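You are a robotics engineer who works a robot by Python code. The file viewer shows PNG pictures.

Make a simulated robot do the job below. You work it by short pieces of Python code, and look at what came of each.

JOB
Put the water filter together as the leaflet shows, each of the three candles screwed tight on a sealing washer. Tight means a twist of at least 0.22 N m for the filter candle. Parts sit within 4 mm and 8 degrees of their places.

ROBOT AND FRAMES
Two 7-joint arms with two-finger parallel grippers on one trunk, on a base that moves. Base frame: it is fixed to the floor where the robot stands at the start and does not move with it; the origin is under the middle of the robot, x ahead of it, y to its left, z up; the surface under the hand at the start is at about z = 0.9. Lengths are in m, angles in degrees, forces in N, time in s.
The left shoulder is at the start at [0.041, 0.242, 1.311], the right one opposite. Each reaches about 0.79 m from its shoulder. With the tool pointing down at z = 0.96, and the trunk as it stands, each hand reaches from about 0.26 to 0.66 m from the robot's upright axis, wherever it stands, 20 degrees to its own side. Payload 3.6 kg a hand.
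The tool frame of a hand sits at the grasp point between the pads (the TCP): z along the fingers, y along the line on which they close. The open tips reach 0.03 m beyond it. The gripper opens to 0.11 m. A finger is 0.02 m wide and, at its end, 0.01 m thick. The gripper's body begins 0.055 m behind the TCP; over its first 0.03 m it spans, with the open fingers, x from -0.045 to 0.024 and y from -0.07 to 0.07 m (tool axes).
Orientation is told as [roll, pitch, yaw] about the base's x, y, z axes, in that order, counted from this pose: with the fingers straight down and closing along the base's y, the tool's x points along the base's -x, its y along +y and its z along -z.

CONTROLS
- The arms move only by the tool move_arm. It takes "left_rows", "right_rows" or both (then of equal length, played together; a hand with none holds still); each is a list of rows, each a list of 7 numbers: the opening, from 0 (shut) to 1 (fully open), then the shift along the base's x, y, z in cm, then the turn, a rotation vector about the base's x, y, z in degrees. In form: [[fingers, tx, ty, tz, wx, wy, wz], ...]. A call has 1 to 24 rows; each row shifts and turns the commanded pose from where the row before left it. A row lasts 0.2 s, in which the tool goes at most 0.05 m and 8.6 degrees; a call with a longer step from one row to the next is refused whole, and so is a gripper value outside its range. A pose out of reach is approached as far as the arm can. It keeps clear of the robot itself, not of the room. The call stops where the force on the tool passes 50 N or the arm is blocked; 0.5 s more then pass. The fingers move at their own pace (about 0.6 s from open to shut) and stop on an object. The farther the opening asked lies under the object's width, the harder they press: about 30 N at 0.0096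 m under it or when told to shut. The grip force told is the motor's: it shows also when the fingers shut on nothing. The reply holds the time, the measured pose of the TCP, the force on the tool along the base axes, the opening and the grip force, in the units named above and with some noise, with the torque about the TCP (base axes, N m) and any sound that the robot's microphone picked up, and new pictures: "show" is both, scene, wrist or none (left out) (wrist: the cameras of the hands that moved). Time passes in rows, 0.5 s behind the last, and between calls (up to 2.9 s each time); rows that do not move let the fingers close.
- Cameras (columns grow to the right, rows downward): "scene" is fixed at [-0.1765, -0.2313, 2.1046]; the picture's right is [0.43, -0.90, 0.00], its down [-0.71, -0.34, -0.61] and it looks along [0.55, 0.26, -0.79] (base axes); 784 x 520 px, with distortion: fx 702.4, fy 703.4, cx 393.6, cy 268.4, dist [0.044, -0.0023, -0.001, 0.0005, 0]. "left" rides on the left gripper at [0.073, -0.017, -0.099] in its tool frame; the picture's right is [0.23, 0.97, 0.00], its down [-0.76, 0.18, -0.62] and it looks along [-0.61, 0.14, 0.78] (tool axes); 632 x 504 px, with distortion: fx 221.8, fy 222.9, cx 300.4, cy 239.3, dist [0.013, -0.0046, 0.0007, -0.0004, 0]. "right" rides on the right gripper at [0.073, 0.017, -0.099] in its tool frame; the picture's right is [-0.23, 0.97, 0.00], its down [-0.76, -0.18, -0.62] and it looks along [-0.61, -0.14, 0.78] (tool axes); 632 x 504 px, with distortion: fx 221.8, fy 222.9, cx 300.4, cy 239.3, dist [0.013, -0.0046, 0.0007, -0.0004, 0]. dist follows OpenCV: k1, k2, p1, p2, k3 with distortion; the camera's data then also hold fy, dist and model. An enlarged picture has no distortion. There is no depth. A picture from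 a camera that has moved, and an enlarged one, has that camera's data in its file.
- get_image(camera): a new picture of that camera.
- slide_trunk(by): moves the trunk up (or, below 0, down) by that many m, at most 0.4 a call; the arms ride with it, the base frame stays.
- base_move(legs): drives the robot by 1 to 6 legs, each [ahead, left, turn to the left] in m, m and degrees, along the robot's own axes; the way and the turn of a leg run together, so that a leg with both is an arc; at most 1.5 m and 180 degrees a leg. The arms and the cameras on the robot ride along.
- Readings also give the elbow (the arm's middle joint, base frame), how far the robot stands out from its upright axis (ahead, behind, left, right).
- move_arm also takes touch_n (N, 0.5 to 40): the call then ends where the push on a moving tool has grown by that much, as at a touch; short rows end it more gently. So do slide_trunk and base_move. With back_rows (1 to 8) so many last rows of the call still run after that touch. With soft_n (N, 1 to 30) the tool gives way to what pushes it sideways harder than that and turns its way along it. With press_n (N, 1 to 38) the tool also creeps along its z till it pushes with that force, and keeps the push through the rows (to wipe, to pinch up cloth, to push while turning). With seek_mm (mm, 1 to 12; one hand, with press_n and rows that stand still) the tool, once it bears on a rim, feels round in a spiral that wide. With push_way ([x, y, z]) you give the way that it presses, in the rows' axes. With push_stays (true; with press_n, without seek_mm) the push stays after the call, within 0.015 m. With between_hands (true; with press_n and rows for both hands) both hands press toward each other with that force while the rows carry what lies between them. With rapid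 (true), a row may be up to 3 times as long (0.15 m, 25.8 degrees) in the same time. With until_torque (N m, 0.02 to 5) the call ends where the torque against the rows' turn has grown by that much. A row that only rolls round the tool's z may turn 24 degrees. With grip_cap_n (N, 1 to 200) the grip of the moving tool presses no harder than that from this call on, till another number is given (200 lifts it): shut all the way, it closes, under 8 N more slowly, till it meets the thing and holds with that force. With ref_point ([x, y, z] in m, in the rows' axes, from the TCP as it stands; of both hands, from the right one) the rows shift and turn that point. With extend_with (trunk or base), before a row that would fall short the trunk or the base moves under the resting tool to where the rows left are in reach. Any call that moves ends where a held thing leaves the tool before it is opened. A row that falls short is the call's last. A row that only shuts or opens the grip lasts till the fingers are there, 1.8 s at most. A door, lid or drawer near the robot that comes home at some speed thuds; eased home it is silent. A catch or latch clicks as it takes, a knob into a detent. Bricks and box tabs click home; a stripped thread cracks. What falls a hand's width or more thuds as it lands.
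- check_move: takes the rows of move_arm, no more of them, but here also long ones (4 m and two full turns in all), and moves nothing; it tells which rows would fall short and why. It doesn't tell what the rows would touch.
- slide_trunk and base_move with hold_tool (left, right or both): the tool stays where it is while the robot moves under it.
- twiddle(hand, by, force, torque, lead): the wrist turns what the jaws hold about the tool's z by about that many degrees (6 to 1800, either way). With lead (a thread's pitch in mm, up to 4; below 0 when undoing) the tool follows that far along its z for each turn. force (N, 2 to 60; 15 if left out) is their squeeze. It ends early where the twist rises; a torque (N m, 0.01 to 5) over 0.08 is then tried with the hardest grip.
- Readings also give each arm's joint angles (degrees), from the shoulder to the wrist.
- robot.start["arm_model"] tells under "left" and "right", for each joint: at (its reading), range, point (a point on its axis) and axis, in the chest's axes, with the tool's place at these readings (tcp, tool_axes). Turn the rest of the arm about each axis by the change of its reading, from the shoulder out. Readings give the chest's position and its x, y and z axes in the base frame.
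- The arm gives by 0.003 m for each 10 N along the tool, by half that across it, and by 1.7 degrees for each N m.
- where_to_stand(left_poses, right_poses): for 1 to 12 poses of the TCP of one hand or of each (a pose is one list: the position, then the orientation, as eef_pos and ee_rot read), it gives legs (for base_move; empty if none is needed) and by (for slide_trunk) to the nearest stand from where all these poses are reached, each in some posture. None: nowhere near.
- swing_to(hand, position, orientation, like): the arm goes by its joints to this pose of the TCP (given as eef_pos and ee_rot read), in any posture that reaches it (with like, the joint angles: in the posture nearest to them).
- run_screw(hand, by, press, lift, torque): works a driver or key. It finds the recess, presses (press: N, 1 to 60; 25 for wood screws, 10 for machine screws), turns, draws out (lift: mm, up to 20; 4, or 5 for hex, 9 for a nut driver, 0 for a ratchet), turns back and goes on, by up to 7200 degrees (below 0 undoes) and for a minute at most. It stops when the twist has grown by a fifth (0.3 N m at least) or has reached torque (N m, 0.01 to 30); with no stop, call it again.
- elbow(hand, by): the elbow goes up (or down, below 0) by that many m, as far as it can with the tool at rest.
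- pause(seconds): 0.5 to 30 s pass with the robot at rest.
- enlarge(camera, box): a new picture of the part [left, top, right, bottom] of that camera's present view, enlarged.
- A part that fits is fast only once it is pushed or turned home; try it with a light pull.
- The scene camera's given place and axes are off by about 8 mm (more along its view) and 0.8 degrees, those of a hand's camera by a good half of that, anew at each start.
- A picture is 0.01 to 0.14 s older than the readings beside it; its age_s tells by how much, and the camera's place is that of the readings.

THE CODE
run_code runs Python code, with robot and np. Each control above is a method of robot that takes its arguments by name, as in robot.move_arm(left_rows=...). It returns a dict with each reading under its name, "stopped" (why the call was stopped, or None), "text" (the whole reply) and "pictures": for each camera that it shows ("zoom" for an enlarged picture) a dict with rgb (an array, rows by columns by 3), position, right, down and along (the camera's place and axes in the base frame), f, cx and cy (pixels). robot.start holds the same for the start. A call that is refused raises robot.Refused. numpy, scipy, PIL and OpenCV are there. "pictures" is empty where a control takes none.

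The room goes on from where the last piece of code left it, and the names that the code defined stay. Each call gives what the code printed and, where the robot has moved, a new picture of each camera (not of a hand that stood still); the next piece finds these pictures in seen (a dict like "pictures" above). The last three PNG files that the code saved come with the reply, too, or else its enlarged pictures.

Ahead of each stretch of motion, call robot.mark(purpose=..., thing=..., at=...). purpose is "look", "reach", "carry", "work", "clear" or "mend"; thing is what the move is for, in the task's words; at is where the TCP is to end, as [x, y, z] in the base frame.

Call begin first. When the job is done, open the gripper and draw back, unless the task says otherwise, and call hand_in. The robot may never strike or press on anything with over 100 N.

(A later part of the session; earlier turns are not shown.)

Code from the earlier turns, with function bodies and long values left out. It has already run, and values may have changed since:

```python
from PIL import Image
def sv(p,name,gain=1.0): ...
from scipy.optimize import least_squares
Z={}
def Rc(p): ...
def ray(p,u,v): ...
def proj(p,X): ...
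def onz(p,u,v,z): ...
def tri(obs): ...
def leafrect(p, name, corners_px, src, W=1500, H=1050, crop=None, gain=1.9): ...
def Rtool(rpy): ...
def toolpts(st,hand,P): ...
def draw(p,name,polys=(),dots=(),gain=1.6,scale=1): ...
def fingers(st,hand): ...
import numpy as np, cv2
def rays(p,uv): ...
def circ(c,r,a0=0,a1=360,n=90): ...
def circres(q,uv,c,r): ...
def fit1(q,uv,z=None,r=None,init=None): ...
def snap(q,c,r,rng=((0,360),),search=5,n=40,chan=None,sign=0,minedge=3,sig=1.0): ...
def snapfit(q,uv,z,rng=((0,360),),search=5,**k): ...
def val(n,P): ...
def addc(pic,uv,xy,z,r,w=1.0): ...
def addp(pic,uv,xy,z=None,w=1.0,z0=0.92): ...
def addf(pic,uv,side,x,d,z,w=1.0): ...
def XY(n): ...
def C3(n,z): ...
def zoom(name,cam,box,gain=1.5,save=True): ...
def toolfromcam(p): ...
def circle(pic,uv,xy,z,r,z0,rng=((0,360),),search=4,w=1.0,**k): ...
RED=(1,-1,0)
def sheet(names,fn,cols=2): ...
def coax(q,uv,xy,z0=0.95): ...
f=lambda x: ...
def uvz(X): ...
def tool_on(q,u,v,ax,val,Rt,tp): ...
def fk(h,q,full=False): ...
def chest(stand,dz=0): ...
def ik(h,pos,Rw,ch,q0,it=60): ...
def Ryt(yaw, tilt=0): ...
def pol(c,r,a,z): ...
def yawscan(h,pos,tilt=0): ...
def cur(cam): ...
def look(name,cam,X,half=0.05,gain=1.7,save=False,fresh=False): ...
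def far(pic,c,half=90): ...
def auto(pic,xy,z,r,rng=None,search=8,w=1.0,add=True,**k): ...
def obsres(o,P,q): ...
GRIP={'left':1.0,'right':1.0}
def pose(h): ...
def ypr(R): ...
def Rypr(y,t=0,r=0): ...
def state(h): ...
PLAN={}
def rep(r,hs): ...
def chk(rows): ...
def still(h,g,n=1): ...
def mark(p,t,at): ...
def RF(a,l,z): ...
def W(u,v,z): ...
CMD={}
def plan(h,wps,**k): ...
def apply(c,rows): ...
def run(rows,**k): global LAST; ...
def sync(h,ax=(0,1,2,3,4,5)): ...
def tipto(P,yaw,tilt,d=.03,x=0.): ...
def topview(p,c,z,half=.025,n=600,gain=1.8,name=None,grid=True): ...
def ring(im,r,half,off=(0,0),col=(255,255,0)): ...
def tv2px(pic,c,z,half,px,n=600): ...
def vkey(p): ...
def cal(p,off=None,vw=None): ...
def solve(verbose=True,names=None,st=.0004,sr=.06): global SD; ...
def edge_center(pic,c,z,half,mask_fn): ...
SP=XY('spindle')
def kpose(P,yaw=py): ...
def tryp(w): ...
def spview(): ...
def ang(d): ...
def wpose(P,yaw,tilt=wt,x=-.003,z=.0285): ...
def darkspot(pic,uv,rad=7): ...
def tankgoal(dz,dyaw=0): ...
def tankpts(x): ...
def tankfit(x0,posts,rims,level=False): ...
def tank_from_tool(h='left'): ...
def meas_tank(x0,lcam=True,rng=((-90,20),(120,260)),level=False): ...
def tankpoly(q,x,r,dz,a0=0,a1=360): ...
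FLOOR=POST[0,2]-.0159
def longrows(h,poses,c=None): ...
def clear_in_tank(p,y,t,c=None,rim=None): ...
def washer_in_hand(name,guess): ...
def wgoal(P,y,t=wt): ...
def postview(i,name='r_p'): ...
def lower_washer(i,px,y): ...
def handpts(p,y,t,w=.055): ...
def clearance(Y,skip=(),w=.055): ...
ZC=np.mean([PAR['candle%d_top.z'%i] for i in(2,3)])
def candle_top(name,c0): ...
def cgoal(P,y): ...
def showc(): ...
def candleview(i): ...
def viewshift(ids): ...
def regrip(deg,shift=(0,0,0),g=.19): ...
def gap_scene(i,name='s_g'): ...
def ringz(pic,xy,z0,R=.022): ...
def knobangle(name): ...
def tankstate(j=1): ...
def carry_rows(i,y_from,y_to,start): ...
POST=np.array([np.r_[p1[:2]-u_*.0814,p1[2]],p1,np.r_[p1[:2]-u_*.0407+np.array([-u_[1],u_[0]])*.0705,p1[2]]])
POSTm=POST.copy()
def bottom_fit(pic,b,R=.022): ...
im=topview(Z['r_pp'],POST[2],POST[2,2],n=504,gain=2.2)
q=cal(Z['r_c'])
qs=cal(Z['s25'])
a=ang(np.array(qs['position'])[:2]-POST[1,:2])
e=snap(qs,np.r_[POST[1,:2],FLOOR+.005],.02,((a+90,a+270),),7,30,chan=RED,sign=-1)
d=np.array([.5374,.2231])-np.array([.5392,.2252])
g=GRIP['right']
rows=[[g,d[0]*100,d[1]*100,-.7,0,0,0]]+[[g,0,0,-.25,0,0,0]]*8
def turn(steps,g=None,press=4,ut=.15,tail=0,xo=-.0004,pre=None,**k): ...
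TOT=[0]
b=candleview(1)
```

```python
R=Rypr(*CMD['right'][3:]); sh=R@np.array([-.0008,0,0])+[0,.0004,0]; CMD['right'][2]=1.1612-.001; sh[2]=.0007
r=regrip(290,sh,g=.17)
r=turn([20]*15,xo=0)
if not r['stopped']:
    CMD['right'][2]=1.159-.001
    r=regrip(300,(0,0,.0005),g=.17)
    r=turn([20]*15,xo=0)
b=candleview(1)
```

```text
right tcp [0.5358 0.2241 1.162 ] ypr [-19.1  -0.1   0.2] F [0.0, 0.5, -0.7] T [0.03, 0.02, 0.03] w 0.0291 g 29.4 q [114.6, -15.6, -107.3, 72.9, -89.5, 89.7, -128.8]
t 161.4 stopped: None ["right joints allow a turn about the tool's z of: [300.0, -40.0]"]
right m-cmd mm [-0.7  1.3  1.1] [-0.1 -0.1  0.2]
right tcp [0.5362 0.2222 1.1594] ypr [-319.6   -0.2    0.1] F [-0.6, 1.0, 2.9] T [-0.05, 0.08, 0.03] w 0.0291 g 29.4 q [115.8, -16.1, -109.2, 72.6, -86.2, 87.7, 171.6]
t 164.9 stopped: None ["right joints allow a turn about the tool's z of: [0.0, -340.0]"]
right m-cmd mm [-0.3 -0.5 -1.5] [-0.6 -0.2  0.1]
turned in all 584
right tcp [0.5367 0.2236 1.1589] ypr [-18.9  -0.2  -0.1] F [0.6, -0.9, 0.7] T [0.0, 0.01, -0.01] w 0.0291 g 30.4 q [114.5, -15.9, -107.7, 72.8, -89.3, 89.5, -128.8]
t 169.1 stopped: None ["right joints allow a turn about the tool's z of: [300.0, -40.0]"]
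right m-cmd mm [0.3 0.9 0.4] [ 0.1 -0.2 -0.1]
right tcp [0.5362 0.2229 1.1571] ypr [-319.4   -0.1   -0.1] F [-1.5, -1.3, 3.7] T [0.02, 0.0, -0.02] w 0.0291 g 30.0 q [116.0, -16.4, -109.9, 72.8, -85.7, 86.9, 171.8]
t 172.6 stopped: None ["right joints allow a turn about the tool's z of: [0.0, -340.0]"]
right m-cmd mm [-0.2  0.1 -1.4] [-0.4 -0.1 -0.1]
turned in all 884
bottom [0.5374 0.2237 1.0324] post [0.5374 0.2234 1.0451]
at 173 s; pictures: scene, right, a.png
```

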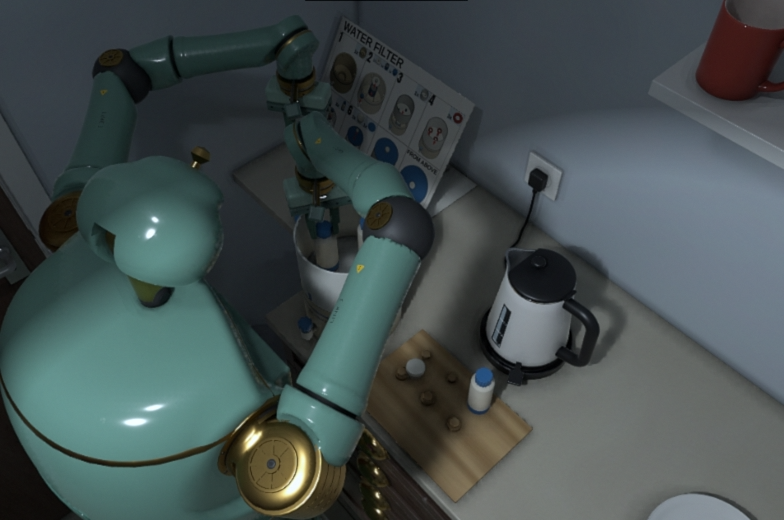

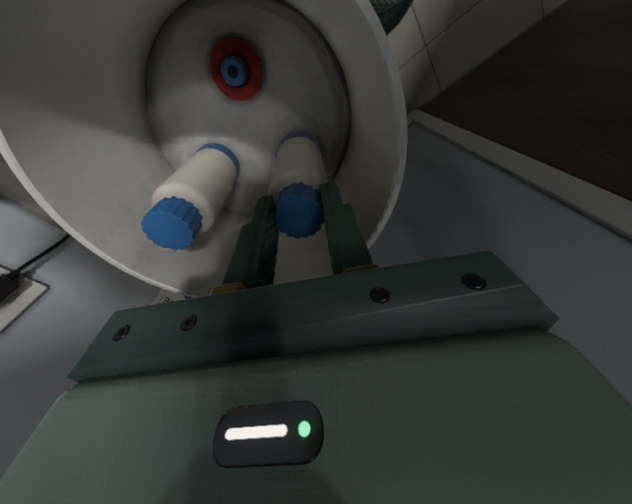

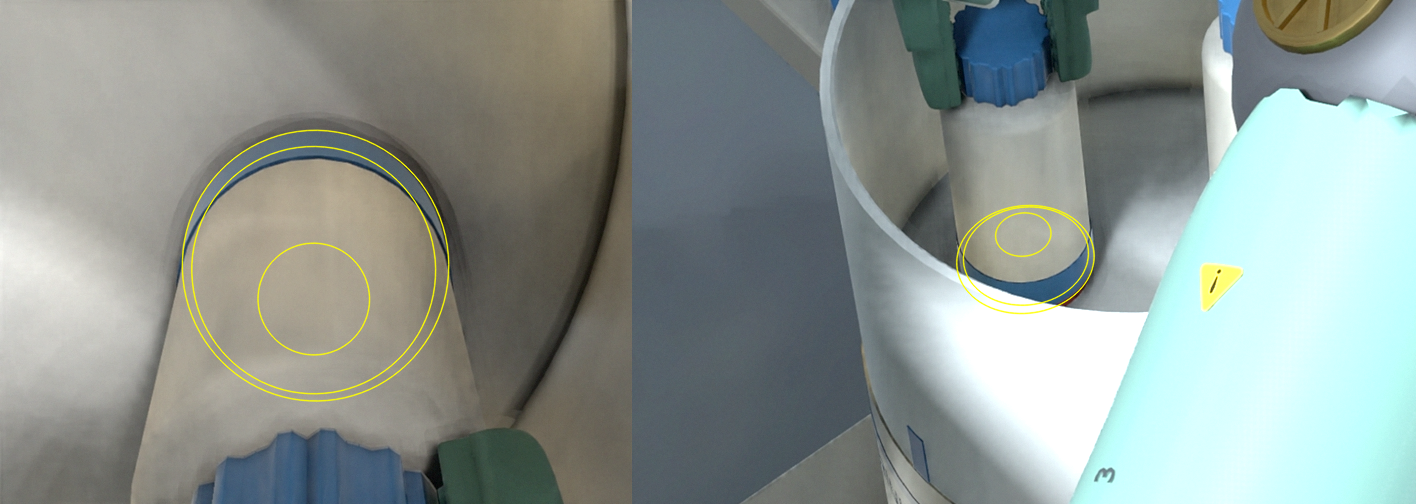

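```python
CMD['right'][2]=1.1568-.001
r=regrip(285,(0,0,.0005),g=.15)
r=turn([14]*10+[7]*14,xo=0,ut=.15)
```

```text
right tcp [0.5358 0.2239 1.1551] ypr [-34.2  -0.1  -0. ] F [0.7, 1.0, 1.0] T [0.05, -0.01, 0.02] w 0.0293 g 30.6 q [114.3, -15.9, -108.0, 72.8, -89.1, 89.0, -113.3]
t 177.0 stopped: None ["right joints allow a turn about the tool's z of: [280.0, -50.0]"]
right m-cmd mm [-0.6  1.1 -1.2] [-0.2 -0.1 -0. ]
right tcp [0.5372 0.2218 1.1546] ypr [-211.8   -0.2   -0.1] F [0.9, 0.3, 1.7] T [0.11, 0.02, -0.09] w 0.0293 g 30.4 q [115.0, -16.1, -109.0, 72.7, -87.2, 87.9, 63.9]
t 181.0 stopped: stopped in row 16 (right hand): the torque grew by the amount asked; the commanded pose is now the measured one ["right joints allow a turn about the tool's z of: [110.0, -230.0]", 'stopped in row 16 (right hand): the torque grew by the amount asked; the commanded pose is now the measured one']
right m-cmd mm [ 0.8 -1.  -1.7] [ 0.  -0.2 -0.1]
turned in all 1062
at 181 s; pictures: scene, right
```

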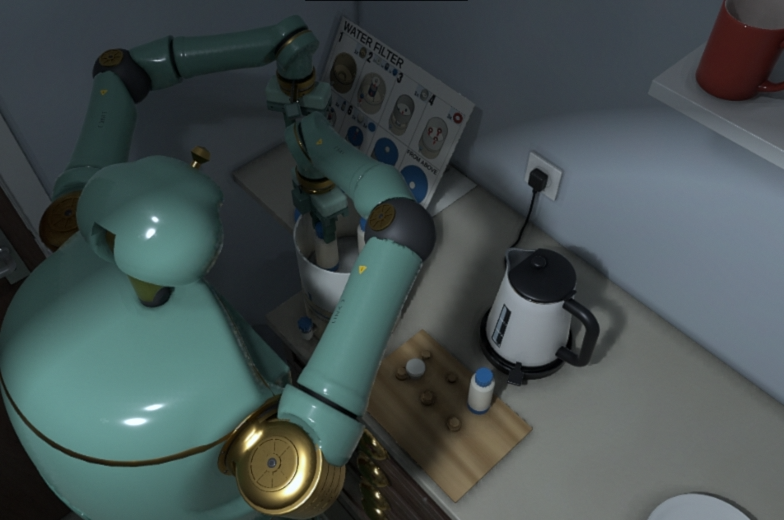

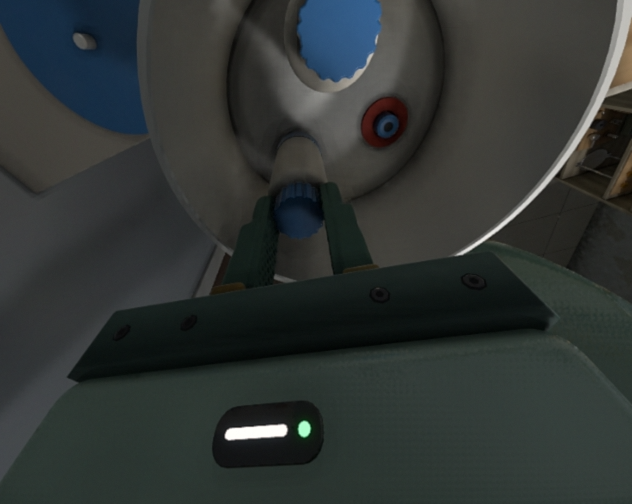

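```python
sync('right',(0,1,3))
knobangle('k0')
r=turn([4.5]*6+[3]*5,ut=.5,press=0,xo=0,tail=1)
knobangle('k1'); sheet(['k0','k1'],'a.png')
```

```text
right tcp [0.5374 0.2224 1.1548] ypr [-239.8   -0.2   -0.1] F [0.0, -0.7, 2.0] T [-0.13, 0.02, -0.07] w 0.0293 g 30.4 q [115.1, -16.2, -109.3, 72.4, -86.7, 87.7, 91.7]
t 184.4 stopped: stopped in row 8 (right hand): the torque grew by the amount asked; the commanded pose is now the measured one ["right joints allow a turn about the tool's z of: [80.0, -260.0]", 'stopped in row 8 (right hand): the torque grew by the amount asked; the commanded pose is now the measured one']
right m-cmd mm [0.2 0.6 0.2] [ 0.  -0.2 -0.1]
turned in all 1090
at 184 s; pictures: scene, right, a.png
```

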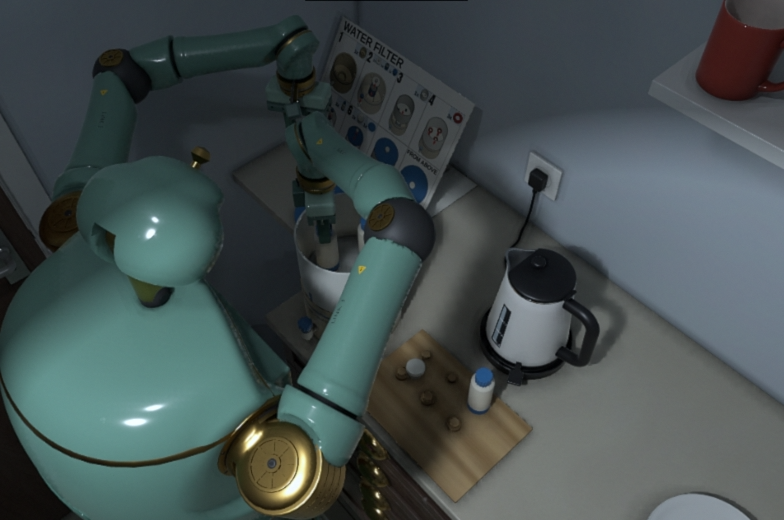

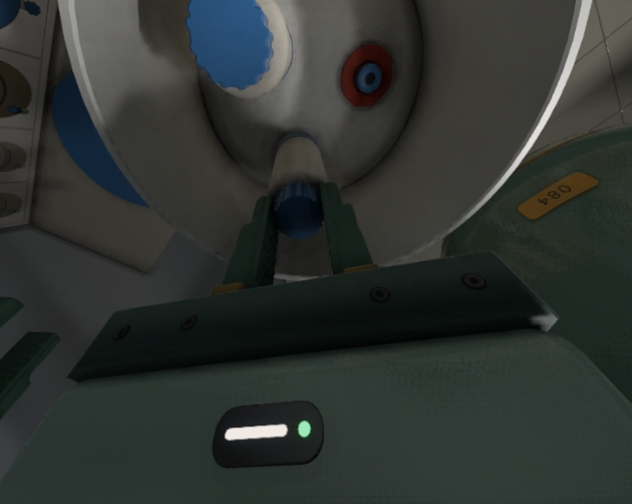

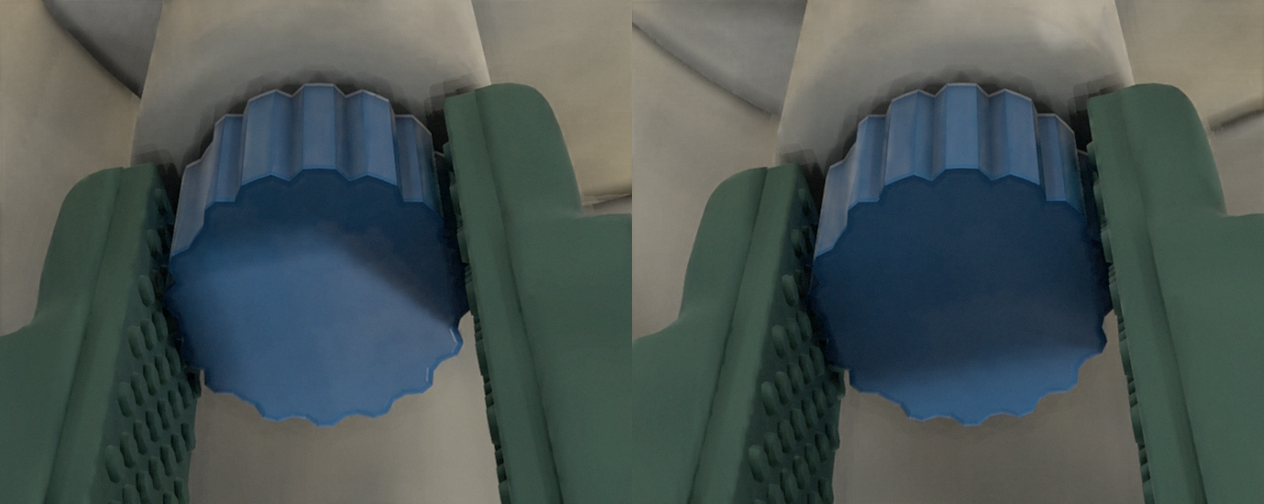

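```python
sync('right',(0,1,2,3)); CMD['right'][:2]=CMD['right'][:2]*.5+.5*np.array([.5367,.2225])
C1_=np.r_[XY('candle1_top'),ZC]; yK=-120
c0=CMD['right'][:3].copy(); y_=CMD['right'][3]; GRIP['right']=.40
rows=still('right',.40,1)+plan('right',[(c0+[0,0,.03],y_+5,0,.42),(W(.412,.36,1.212),y_+22,0,.44),(W(.445,.14,1.18),yK-42,0,.46),(np.r_[C1_[:2],1.11],yK-16,0,.46),(np.r_[C1_[:2],ZC+.05],yK-3,0,.45),(np.r_[C1_[:2],ZC+.0148],yK,0,.42)],w=8.4)+still('right',.42,1)+still('right',.17,1)
print(np.array([np.r_[uvz(y),y[3:5],clearance(y)['stack'],clearance(y)['kettle']] for y in PLAN['right']])); chk({'right':rows})
```

```text
[[   0.405     0.417     1.155  -239.8133    0.        0.0066    0.2091]
 [   0.405     0.417     1.177  -236.5605    0.        0.011     0.2088]
 [   0.407     0.404     1.2    -228.7245    0.        0.0217    0.1985]
 [   0.411     0.372     1.211  -220.8455    0.        0.0379    0.1759]
 [   0.414     0.342     1.212  -212.9665    0.        0.0327    0.1767]
 [   0.419     0.312     1.21   -205.0876    0.        0.0311    0.1691]
 [   0.424     0.28      1.207  -197.2086    0.        0.0301    0.1421]
 [   0.429     0.247     1.203  -189.3296    0.        0.0238    0.1323]
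 [   0.434     0.215     1.197  -181.4507    0.        0.0232    0.1089]
 [   0.439     0.183     1.191  -173.5717    0.        0.0495    0.089 ]
 [   0.443     0.153     1.184  -165.6928    0.        0.0815    0.0736]
 [   0.447     0.124     1.174  -157.8138    0.        0.0973    0.0624]
 [   0.452     0.092     1.155  -150.2698    0.        0.1203    0.056 ]
 [   0.456     0.065     1.131  -142.5543    0.        0.1366    0.0546]
 [   0.457     0.056     1.106  -134.6755    0.        0.1371    0.0412]
 [   0.457     0.056     1.084  -126.796     0.        0.1307    0.0352]
 [   0.457     0.056     1.049  -120.9967    0.        0.1276    0.0353]
 [   0.457     0.056     1.032  -120.        0.        0.1272    0.0354]]
{'right': 20} every row is in reach
at 184 s; pictures: scene
```

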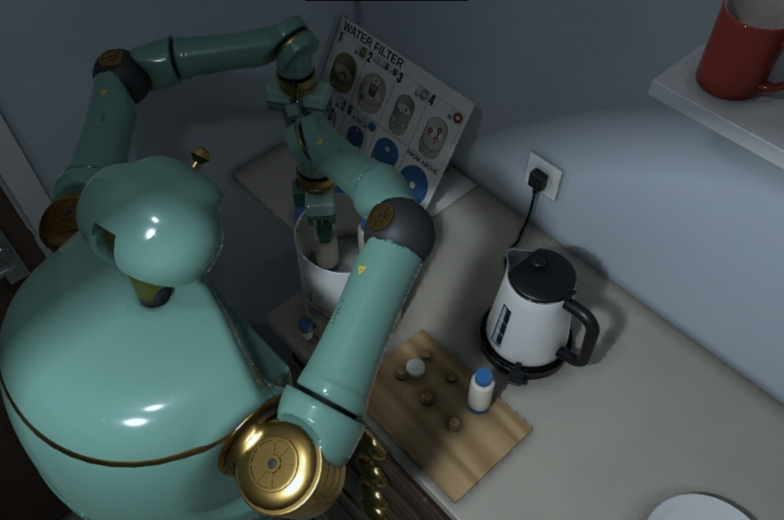

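```python
mark('reach','filter candle',[*C1_[:2],ZC+.0148])
r=run({'right':rows})
tp,Rt=pose('right'); coff=candle_top('r24_a',tp+Rt@[0,0,.0148])
look('s26','scene',[POST.mean(0)+[0,0,.03],POST.mean(0)+[0,0,.1]],.07,1.6,True);
```

```text
right tcp [ 0.4416 -0.1285  1.0313] ypr [-119.8   -0.2    0.2] F [0.2, 0.6, 0.2] T [-0.02, 0.03, 0.0] w 0.029 g 29.9 q [108.3, 40.2, -126.4, 106.9, -106.4, 72.4, -41.3]
t 189.4 stopped: None ["right joints allow a turn about the tool's z of: [250.0, -130.0]"]
right m-cmd mm [-0.2  0.8 -0.8] [ 0.2 -0.2  0.2]
candle top [ 0.4409 -0.1296  1.0165] in tool [-0.0013 -0.0002  0.0148]
at 189 s; pictures: scene, right, a.png, s26.png
```

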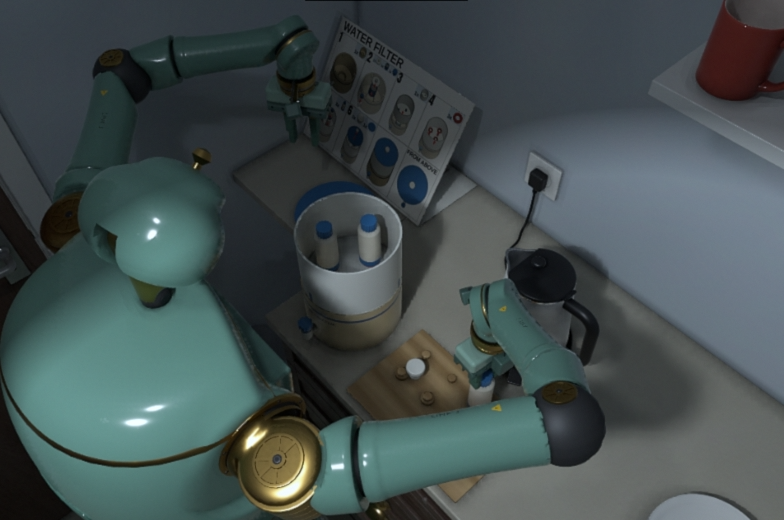

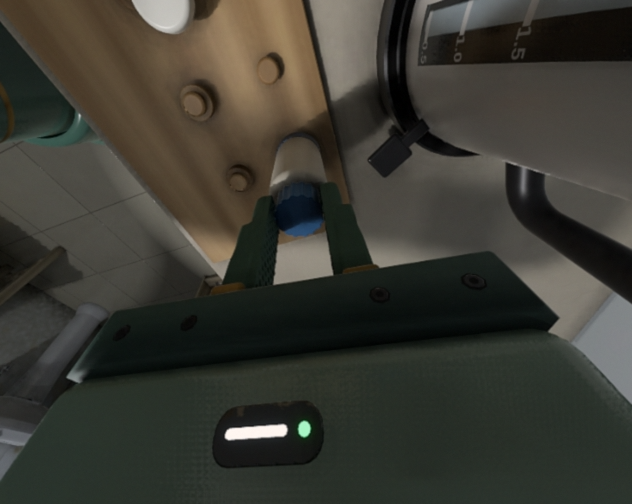

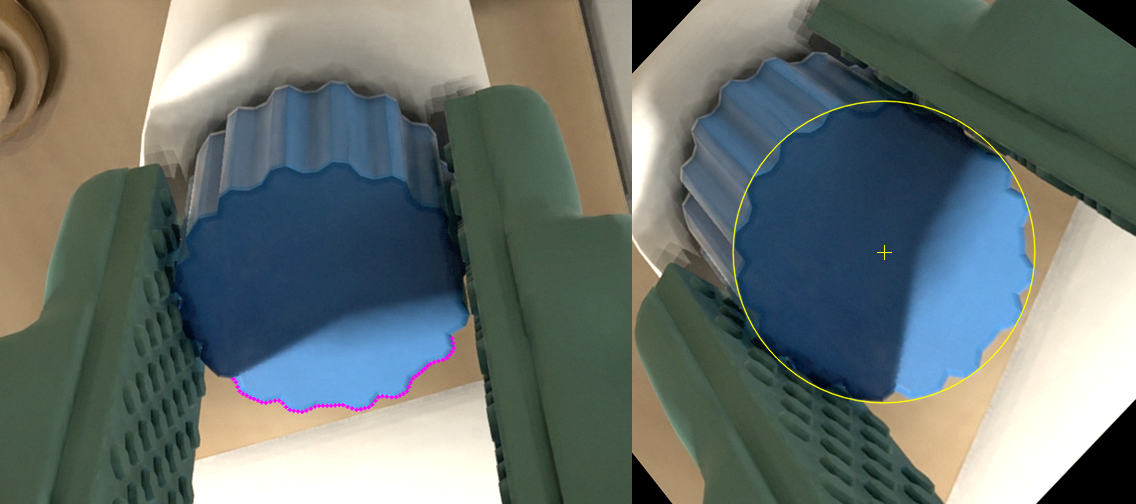

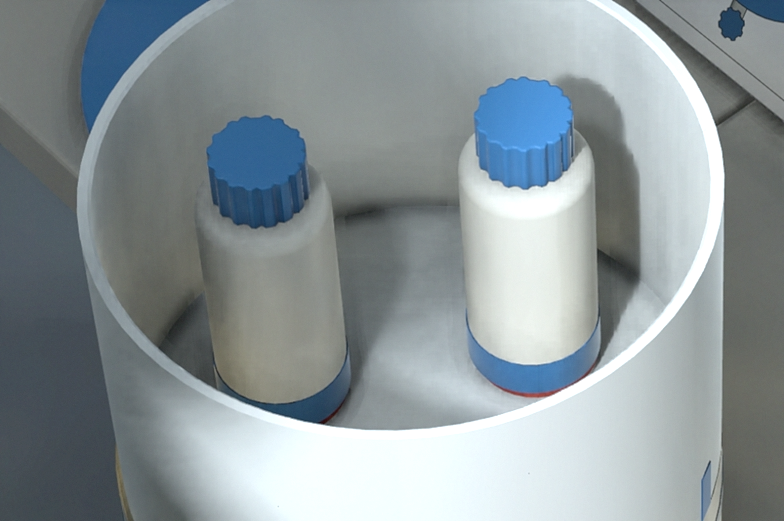

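```python
q=cal(Z['s26']); a0=onz(q,524,114,1.1418); a1=onz(q,256,153,1.1418); print(a0,a1,np.linalg.norm(a1-a0))
mid=(a0+a1)[:2]/2; u_=(a1-a0)[:2]/np.linalg.norm((a1-a0)[:2]); P2n=mid+np.array([-u_[1],u_[0]])*.0705; print(P2n,POST[2])
POST[2,:2]=P2n; POSTm=POST.copy(); coff=np.array([-.0012,0,.0148]); yI=-18
rows=carry_rows(2,yK,yI,C1_); showc(); chk({'right':rows})
```

```text
[0.5848 0.1554 1.1418] [0.538  0.2222 1.1418] 0.08156308724911478
[0.5037 0.1484] [0.5019 0.1501 1.0451]
[[   0.457     0.055     0.907  -120.        0.2027]
 [   0.457     0.055     0.931  -118.5341    0.2027]
 [   0.457     0.055     0.97   -113.4563    0.2024]
 [   0.457     0.056     1.009  -105.9564    0.2015]
 [   0.455     0.067     1.046   -98.8924    0.1907]
 [   0.451     0.089     1.077   -92.9654    0.1677]
 [   0.445     0.118     1.104   -87.5596    0.1393]
 [   0.439     0.149     1.127   -82.1609    0.1079]
 [   0.433     0.182     1.146   -76.2537    0.0743]
 [   0.426     0.217     1.162   -69.0591    0.0389]
 [   0.419     0.254     1.173   -61.6276    0.024 ]
 [   0.413     0.289     1.176   -53.4825    0.0272]
 [   0.407     0.32      1.17    -45.283     0.0215]
 [   0.404     0.333     1.154   -37.0834    0.0215]
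 [   0.404     0.336     1.116   -29.304     0.0238]
 [   0.404     0.336     1.077   -21.3457    0.0238]
 [   0.404     0.336     1.059   -18.        0.0238]]
{'c1': 0.0866, 'c2': 0.0866, 'c3': 0.1035, 'kettle': 0.0632, 'stack': 0.0168, 'knob': 0.1686}
{'right': 16} every row is in reach
at 189 s; pictures: scene
```

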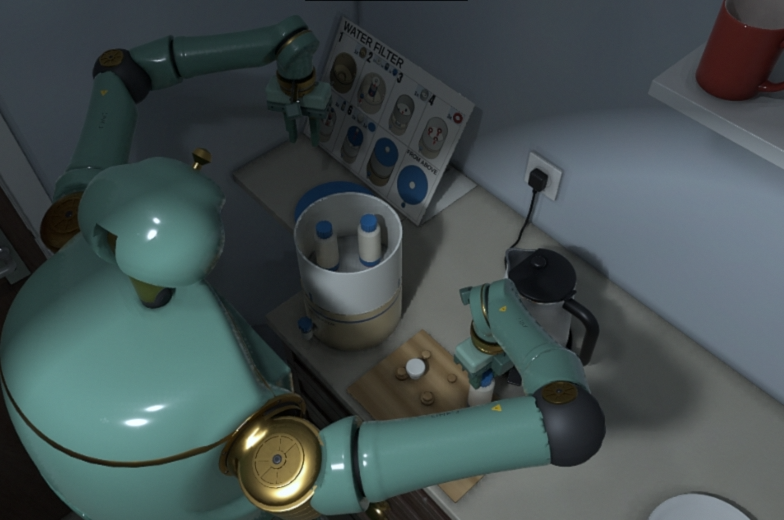

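```python
POST[2,:2]=[.5030,.1488]; POSTm=POST.copy()
rows=carry_rows(2,yK,yI,C1_)
mark('carry','filter candle',cgoal([*POSTm[2,:2],FLOOR+.005],yI))
r=run({'right':rows})
b=candleview(2); print('candle',bottom_fit('r_c',b))
q=cal(Z['r_c']); a=ang(np.array(q['position'])[:2]-POST[2,:2])
e=snap(q,np.r_[POST[2,:2],FLOOR],.02,((a-55,a+55),),12,40,chan=RED,sign=-1); print('washer',least_squares(lambda x: circres(q,e,[x[0],x[1],FLOOR],.0199),POST[2,:2],x_scale=.001,loss='cauchy').x,len(e))
q=cal(Z['r_pp']); e=snap(q,np.r_[.5019,.1495,FLOOR+.005],.02,((150,350),),15,40,chan=RED,sign=-1); print('earlier: washer',fit1(q,e,z=FLOOR+.005),'post (0.5018,0.1495)')
```

```text
right tcp [0.5013 0.149  1.1841] ypr [-17.8   0.1  -0.1] F [0.6, -0.5, -1.0] T [0.0, 0.01, 0.04] w 0.029 g 30.1 q [118.9, -0.1, -106.6, 91.4, -89.9, 88.7, -127.3]
t 193.6 stopped: None ["right joints allow a turn about the tool's z of: [300.0, -40.0]"]
right m-cmd mm [-0.6 -0.2  0.2] [ 0.2  0.1 -0.1]
bottom [0.5021 0.1485 1.0593] post [0.503  0.1488 1.0451]
candle (array([0.5022, 0.1478]), 19)
washer [0.502 0.149] 21
earlier: washer (array([0.5019, 0.1501, 1.0342]), np.float64(0.020178194116464668)) post (0.5018,0.1495)
at 194 s; pictures: scene, right, a.png
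```

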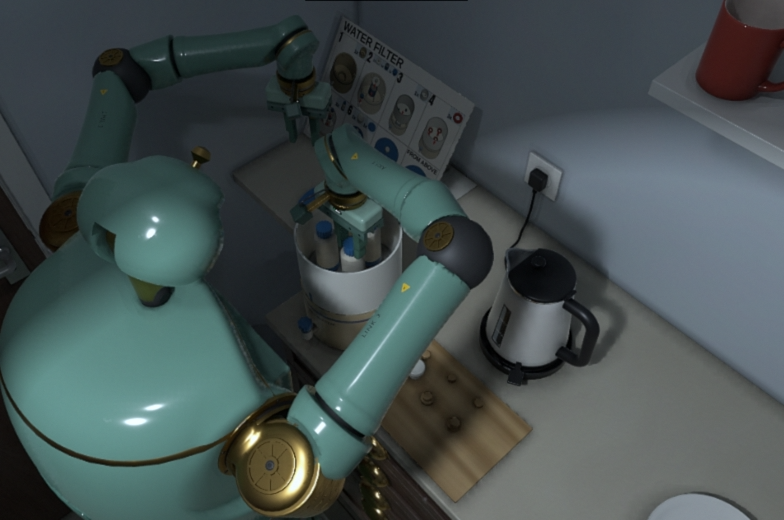

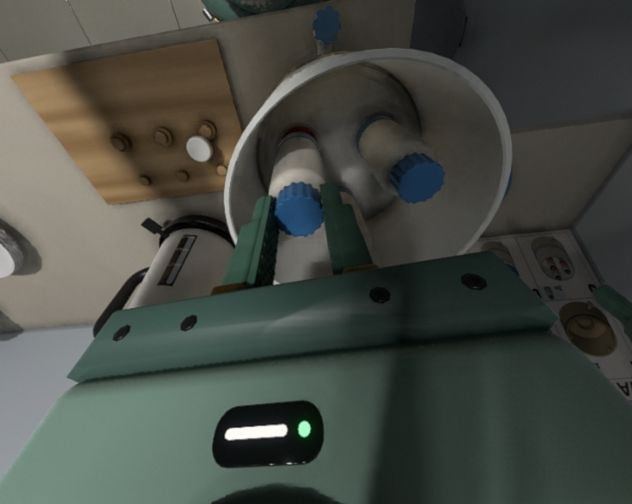

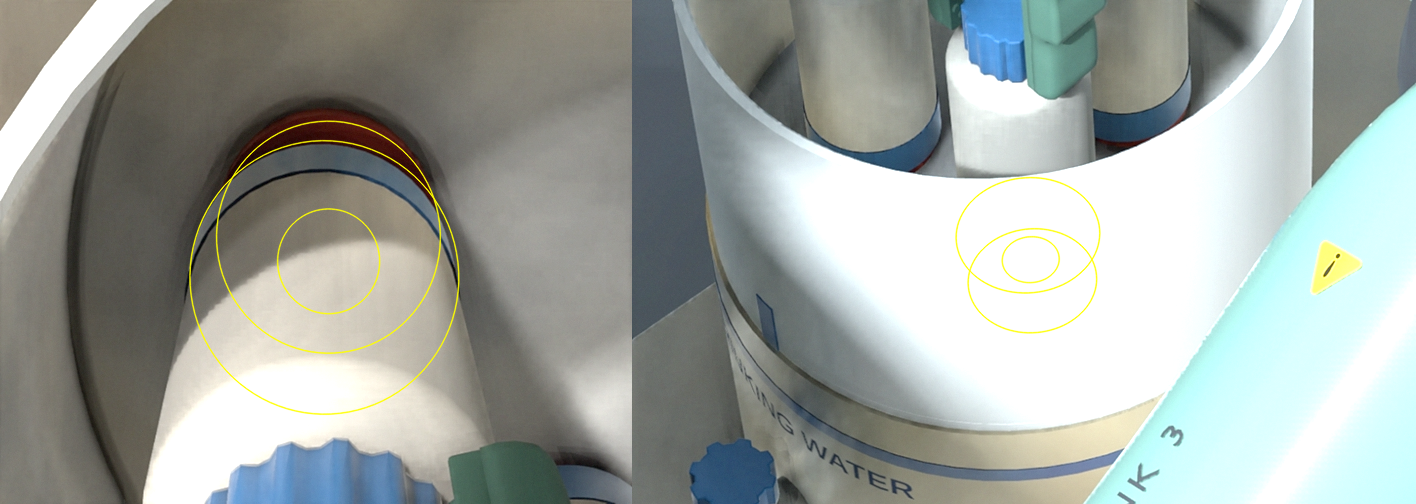

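```python
g=GRIP['right']
r=run({'right':[[g,-.02,.04,-.7,0,0,0]]+[[g,0,0,-.25,0,0,0]]*8},touch_n=3)
z=pose('right')[0][2]
if z<1.1655:
    TOT=[0]; mark('work','filter candle',[*POSTm[2,:2],1.156])
    r=turn([20]*14+[12],xo=-.0008)
tp,Rt=pose('right'); look('s27','scene',[np.r_[POST[2,:2],1.14]],.05,1.5,True);
```

```text
right tcp [0.5019 0.1487 1.1635] ypr [-17.8   0.1  -0. ] F [-1.6, -0.8, -1.4] T [0.05, -0.03, 0.04] w 0.029 g 29.4 q [116.7, -0.3, -107.7, 92.0, -91.2, 86.4, -125.5]
t 195.9 stopped: stopped in row 8 (right hand): the force on the tool changed by as much as was asked; the commanded pose now lies on the row's line, as far along as the tool got ["right joints allow a turn about the tool's z of: [300.0, -40.0]", "stopped in row 8 (right hand): the force on the tool changed by as much as was asked; the commanded pose now lies on the row's line, as far along as the tool got"]
right m-cmd mm [ 0.2 -0.9  0. ] [ 0.2  0.1 -0. ]
right tcp [0.5008 0.1477 1.162 ] ypr [-310.1    0.     0.1] F [-0.8, -0.8, 4.3] T [0.0, -0.01, 0.03] w 0.029 g 29.7 q [113.0, 0.7, -104.0, 92.1, -97.2, 91.1, 166.4]
t 199.5 stopped: None ["right joints allow a turn about the tool's z of: [0.0, -330.0]"]
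right m-cmd mm [-0.8 -1.8 -1.6] [-0.1  0.   0.1]
turned in all 292
at 199 s; pictures: scene, right, s27.png
```

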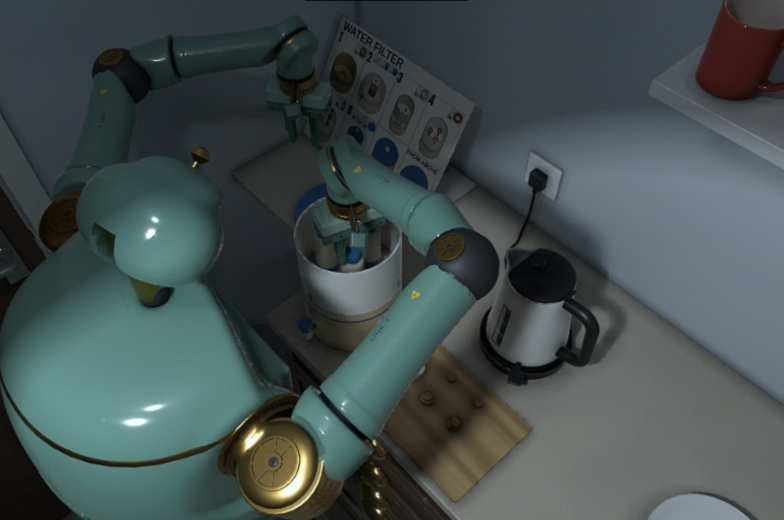

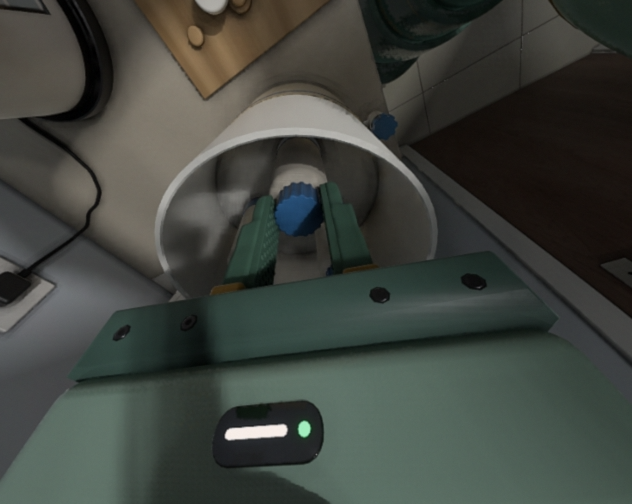

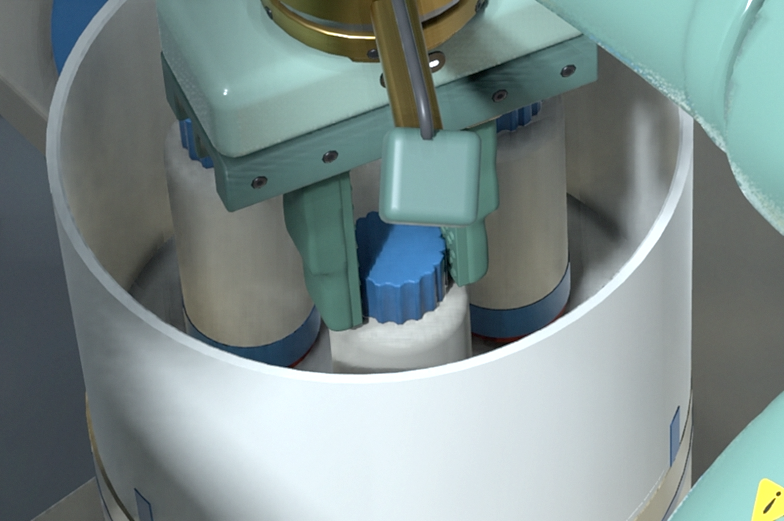

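```python
R=Rypr(*CMD['right'][3:]); sh=R@np.array([-.0008,0,0])+[-.0001,-.0002,0]; CMD['right'][2]=1.1616-.001; sh[2]=.0005
r=regrip(295,sh,g=.17)
r=turn([20]*14+[15],xo=0)
if not r['stopped']:
    CMD['right'][2]=1.1593-.001
    r=regrip(295,(0,0,.0005),g=.17)
    r=turn([20]*14+[15],xo=0)
if not r['stopped']:
    CMD['right'][2]=1.157-.001
    r=regrip(270,(0,0,.0005),g=.15)
    r=turn([14]*10+[7]*14,xo=0,ut=.15)
```

```text
right tcp [0.5015 0.1495 1.1618] ypr [-14.8  -0.4   0.1] F [0.6, 1.5, 1.0] T [0.01, -0.04, 0.03] w 0.029 g 29.5 q [116.5, -0.3, -107.9, 92.3, -91.8, 86.0, -128.0]
t 203.9 stopped: None ["right joints allow a turn about the tool's z of: [300.0, -40.0]"]
right m-cmd mm [-0.8  0.4  0.7] [ 0.2 -0.4  0.1]
right tcp [0.5014 0.1494 1.1593] ypr [-310.    -0.3    0.1] F [1.1, 1.2, 3.5] T [0.01, 0.03, 0.01] w 0.029 g 29.8 q [112.1, 0.9, -103.4, 92.3, -98.4, 91.3, 166.7]
t 207.4 stopped: None ["right joints allow a turn about the tool's z of: [30.0, -330.0]"]
right m-cmd mm [-1.   0.2 -1.8] [ 0.  -0.3  0.1]
turned in all 587
right tcp [0.5024 0.148  1.1576] ypr [-14.7  -0.1  -0. ] F [-0.7, 0.6, 1.1] T [0.01, 0.01, 0.0] w 0.029 g 29.6 q [116.2, -0.4, -108.1, 92.2, -91.8, 85.8, -128.0]
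t 211.7 stopped: None ["right joints allow a turn about the tool's z of: [300.0, -40.0]"]
right m-cmd mm [ 0.1 -1.1 -1.2] [ 0.3 -0.1 -0. ]
right tcp [0.5013 0.1478 1.1559] ypr [-310.1   -0.1   -0.1] F [-1.2, -0.8, 3.0] T [-0.01, 0.03, 0.04] w 0.029 g 30.1 q [111.5, 0.8, -103.4, 92.1, -99.1, 91.5, 166.9]
t 215.2 stopped: None ["right joints allow a turn about the tool's z of: [0.0, -340.0]"]
right m-cmd mm [-1.1 -1.3 -2.9] [-0.1 -0.1 -0.1]
turned in all 882
right tcp [0.5026 0.1487 1.1561] ypr [-40.   -0.2   0.1] F [-0.9, -1.0, 1.0] T [0.01, 0.01, 0.0] w 0.0292 g 29.9 q [115.8, -0.6, -108.2, 92.1, -92.3, 85.9, -102.5]
t 219.7 stopped: None ["right joints allow a turn about the tool's z of: [300.0, -70.0]"]
right m-cmd mm [ 0.3 -0.4 -0.4] [-0.  -0.2  0.1]
right tcp [0.5025 0.1495 1.1546] ypr [-219.    -0.2   -0. ] F [0.1, 0.0, 0.4] T [0.03, 0.06, -0.07] w 0.0291 g 30.0 q [113.2, 0.1, -105.7, 91.8, -95.6, 88.8, 76.0]
t 223.9 stopped: stopped in row 17 (right hand): the torque grew by the amount asked; the commanded pose is now the measured one ["right joints allow a turn about the tool's z of: [100.0, -240.0]", 'stopped in row 17 (right hand): the torque grew by the amount asked; the commanded pose is now the measured one']
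right m-cmd mm [ 0.2  0.3 -1.9] [ 0.  -0.2 -0. ]
turned in all 1061
at 224 s; pictures: scene, right
```

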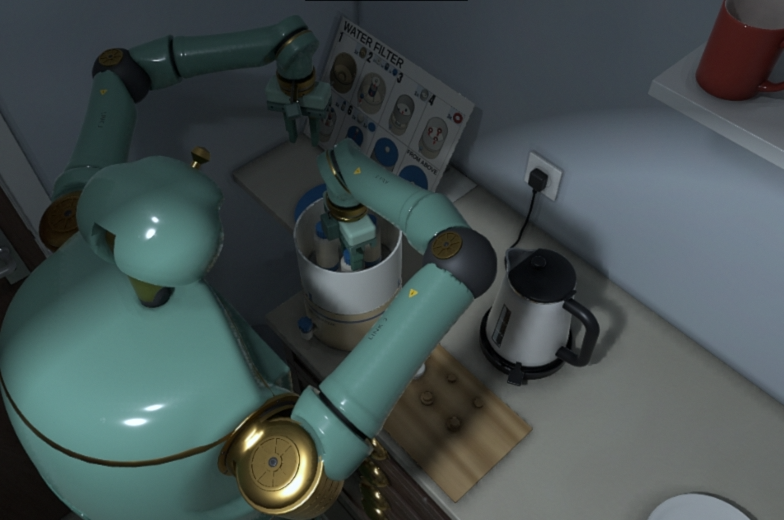

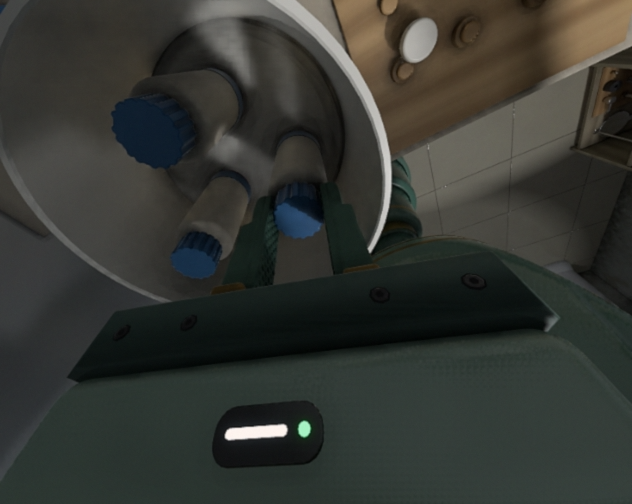

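```python
sync('right',(0,1,3))
knobangle('k0')
r=turn([4.5]*4+[3]*3,ut=.55,press=0,xo=0,tail=1)
knobangle('k1'); sheet(['k0','k1'],'a.png')
```

```text
right tcp [0.5035 0.1506 1.1548] ypr [-245.3   -0.4   -0. ] F [-1.4, -0.2, 1.0] T [-0.04, 0.01, 0.28] w 0.0291 g 29.8 q [112.7, 0.3, -105.0, 91.9, -96.5, 89.4, 102.3]
t 227.1 stopped: None ["right joints allow a turn about the tool's z of: [70.0, -270.0]"]
right m-cmd mm [1.  1.1 0.2] [ 0.7 -0.4 -0. ]
turned in all 1088
at 227 s; pictures: scene, right, a.png
```

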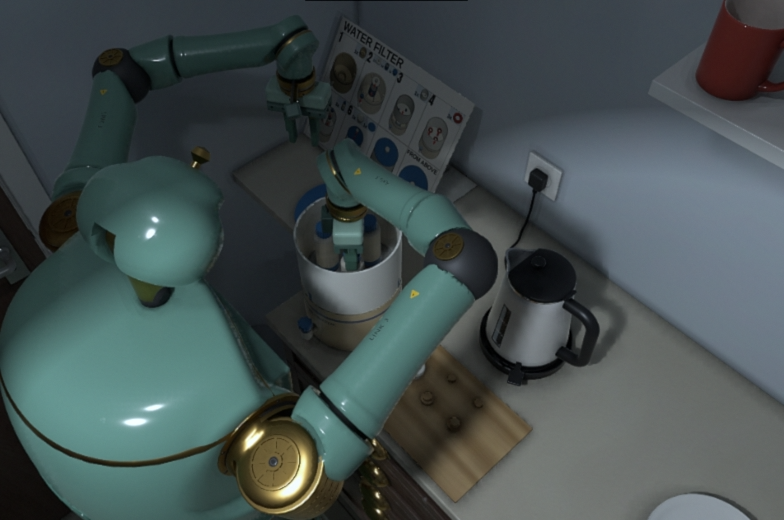

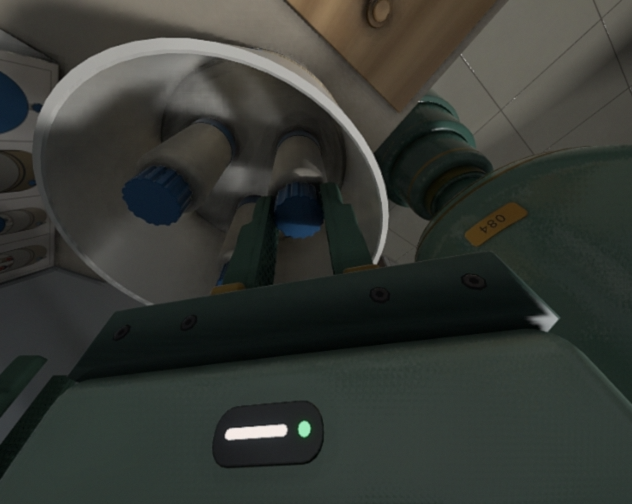

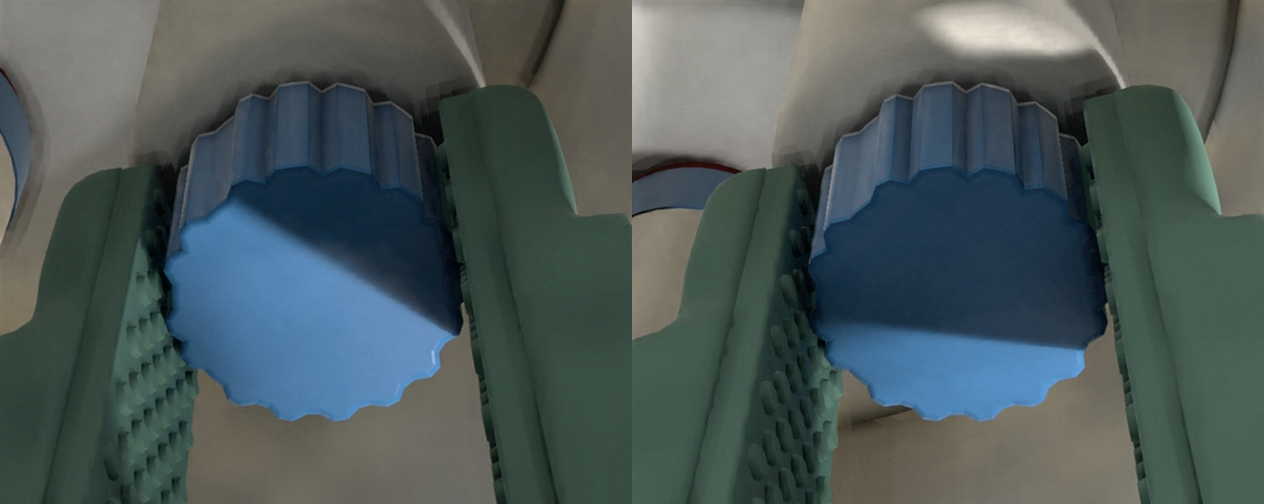

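```python
r=turn([2.5]*2,ut=.55,press=0,xo=0,tail=1)
look('s_t','scene',[np.r_[SP,.977]],.03); Image.fromarray(ring(topview(Z['s_t'],SP,.977),.0143,.025)).save('b.png')
look('l_lid','left',[C3('stud','stud.z')],.03,fresh=True); look('s_lid2','scene',[C3('stud',.925)],.04); sheet(['l_lid','s_lid2'],'a.png')
print(C3('stud','stud.z'),state('left'),CMD['left'])
```

```text
right tcp [0.5023 0.1497 1.1555] ypr [-249.9   -0.4   -0. ] F [-1.5, -1.4, 1.3] T [0.0, 0.02, 0.55] w 0.0291 g 29.7 q [112.6, 0.3, -104.9, 91.9, -96.7, 89.5, 106.9]
t 227.8 stopped: None ["right joints allow a turn about the tool's z of: [60.0, -280.0]"]
right m-cmd mm [-0.2  0.2  0.9] [ 1.1 -0.4 -0. ]
turned in all 1093
[0.7597 0.3245 0.9364] [ 0.7036  0.3499  1.1912 11.3263  0.0873  0.3143] [ 0.7043  0.349   1.19   11.7     0.      0.    ]
at 228 s; pictures: scene, right, b.png, a.png
```

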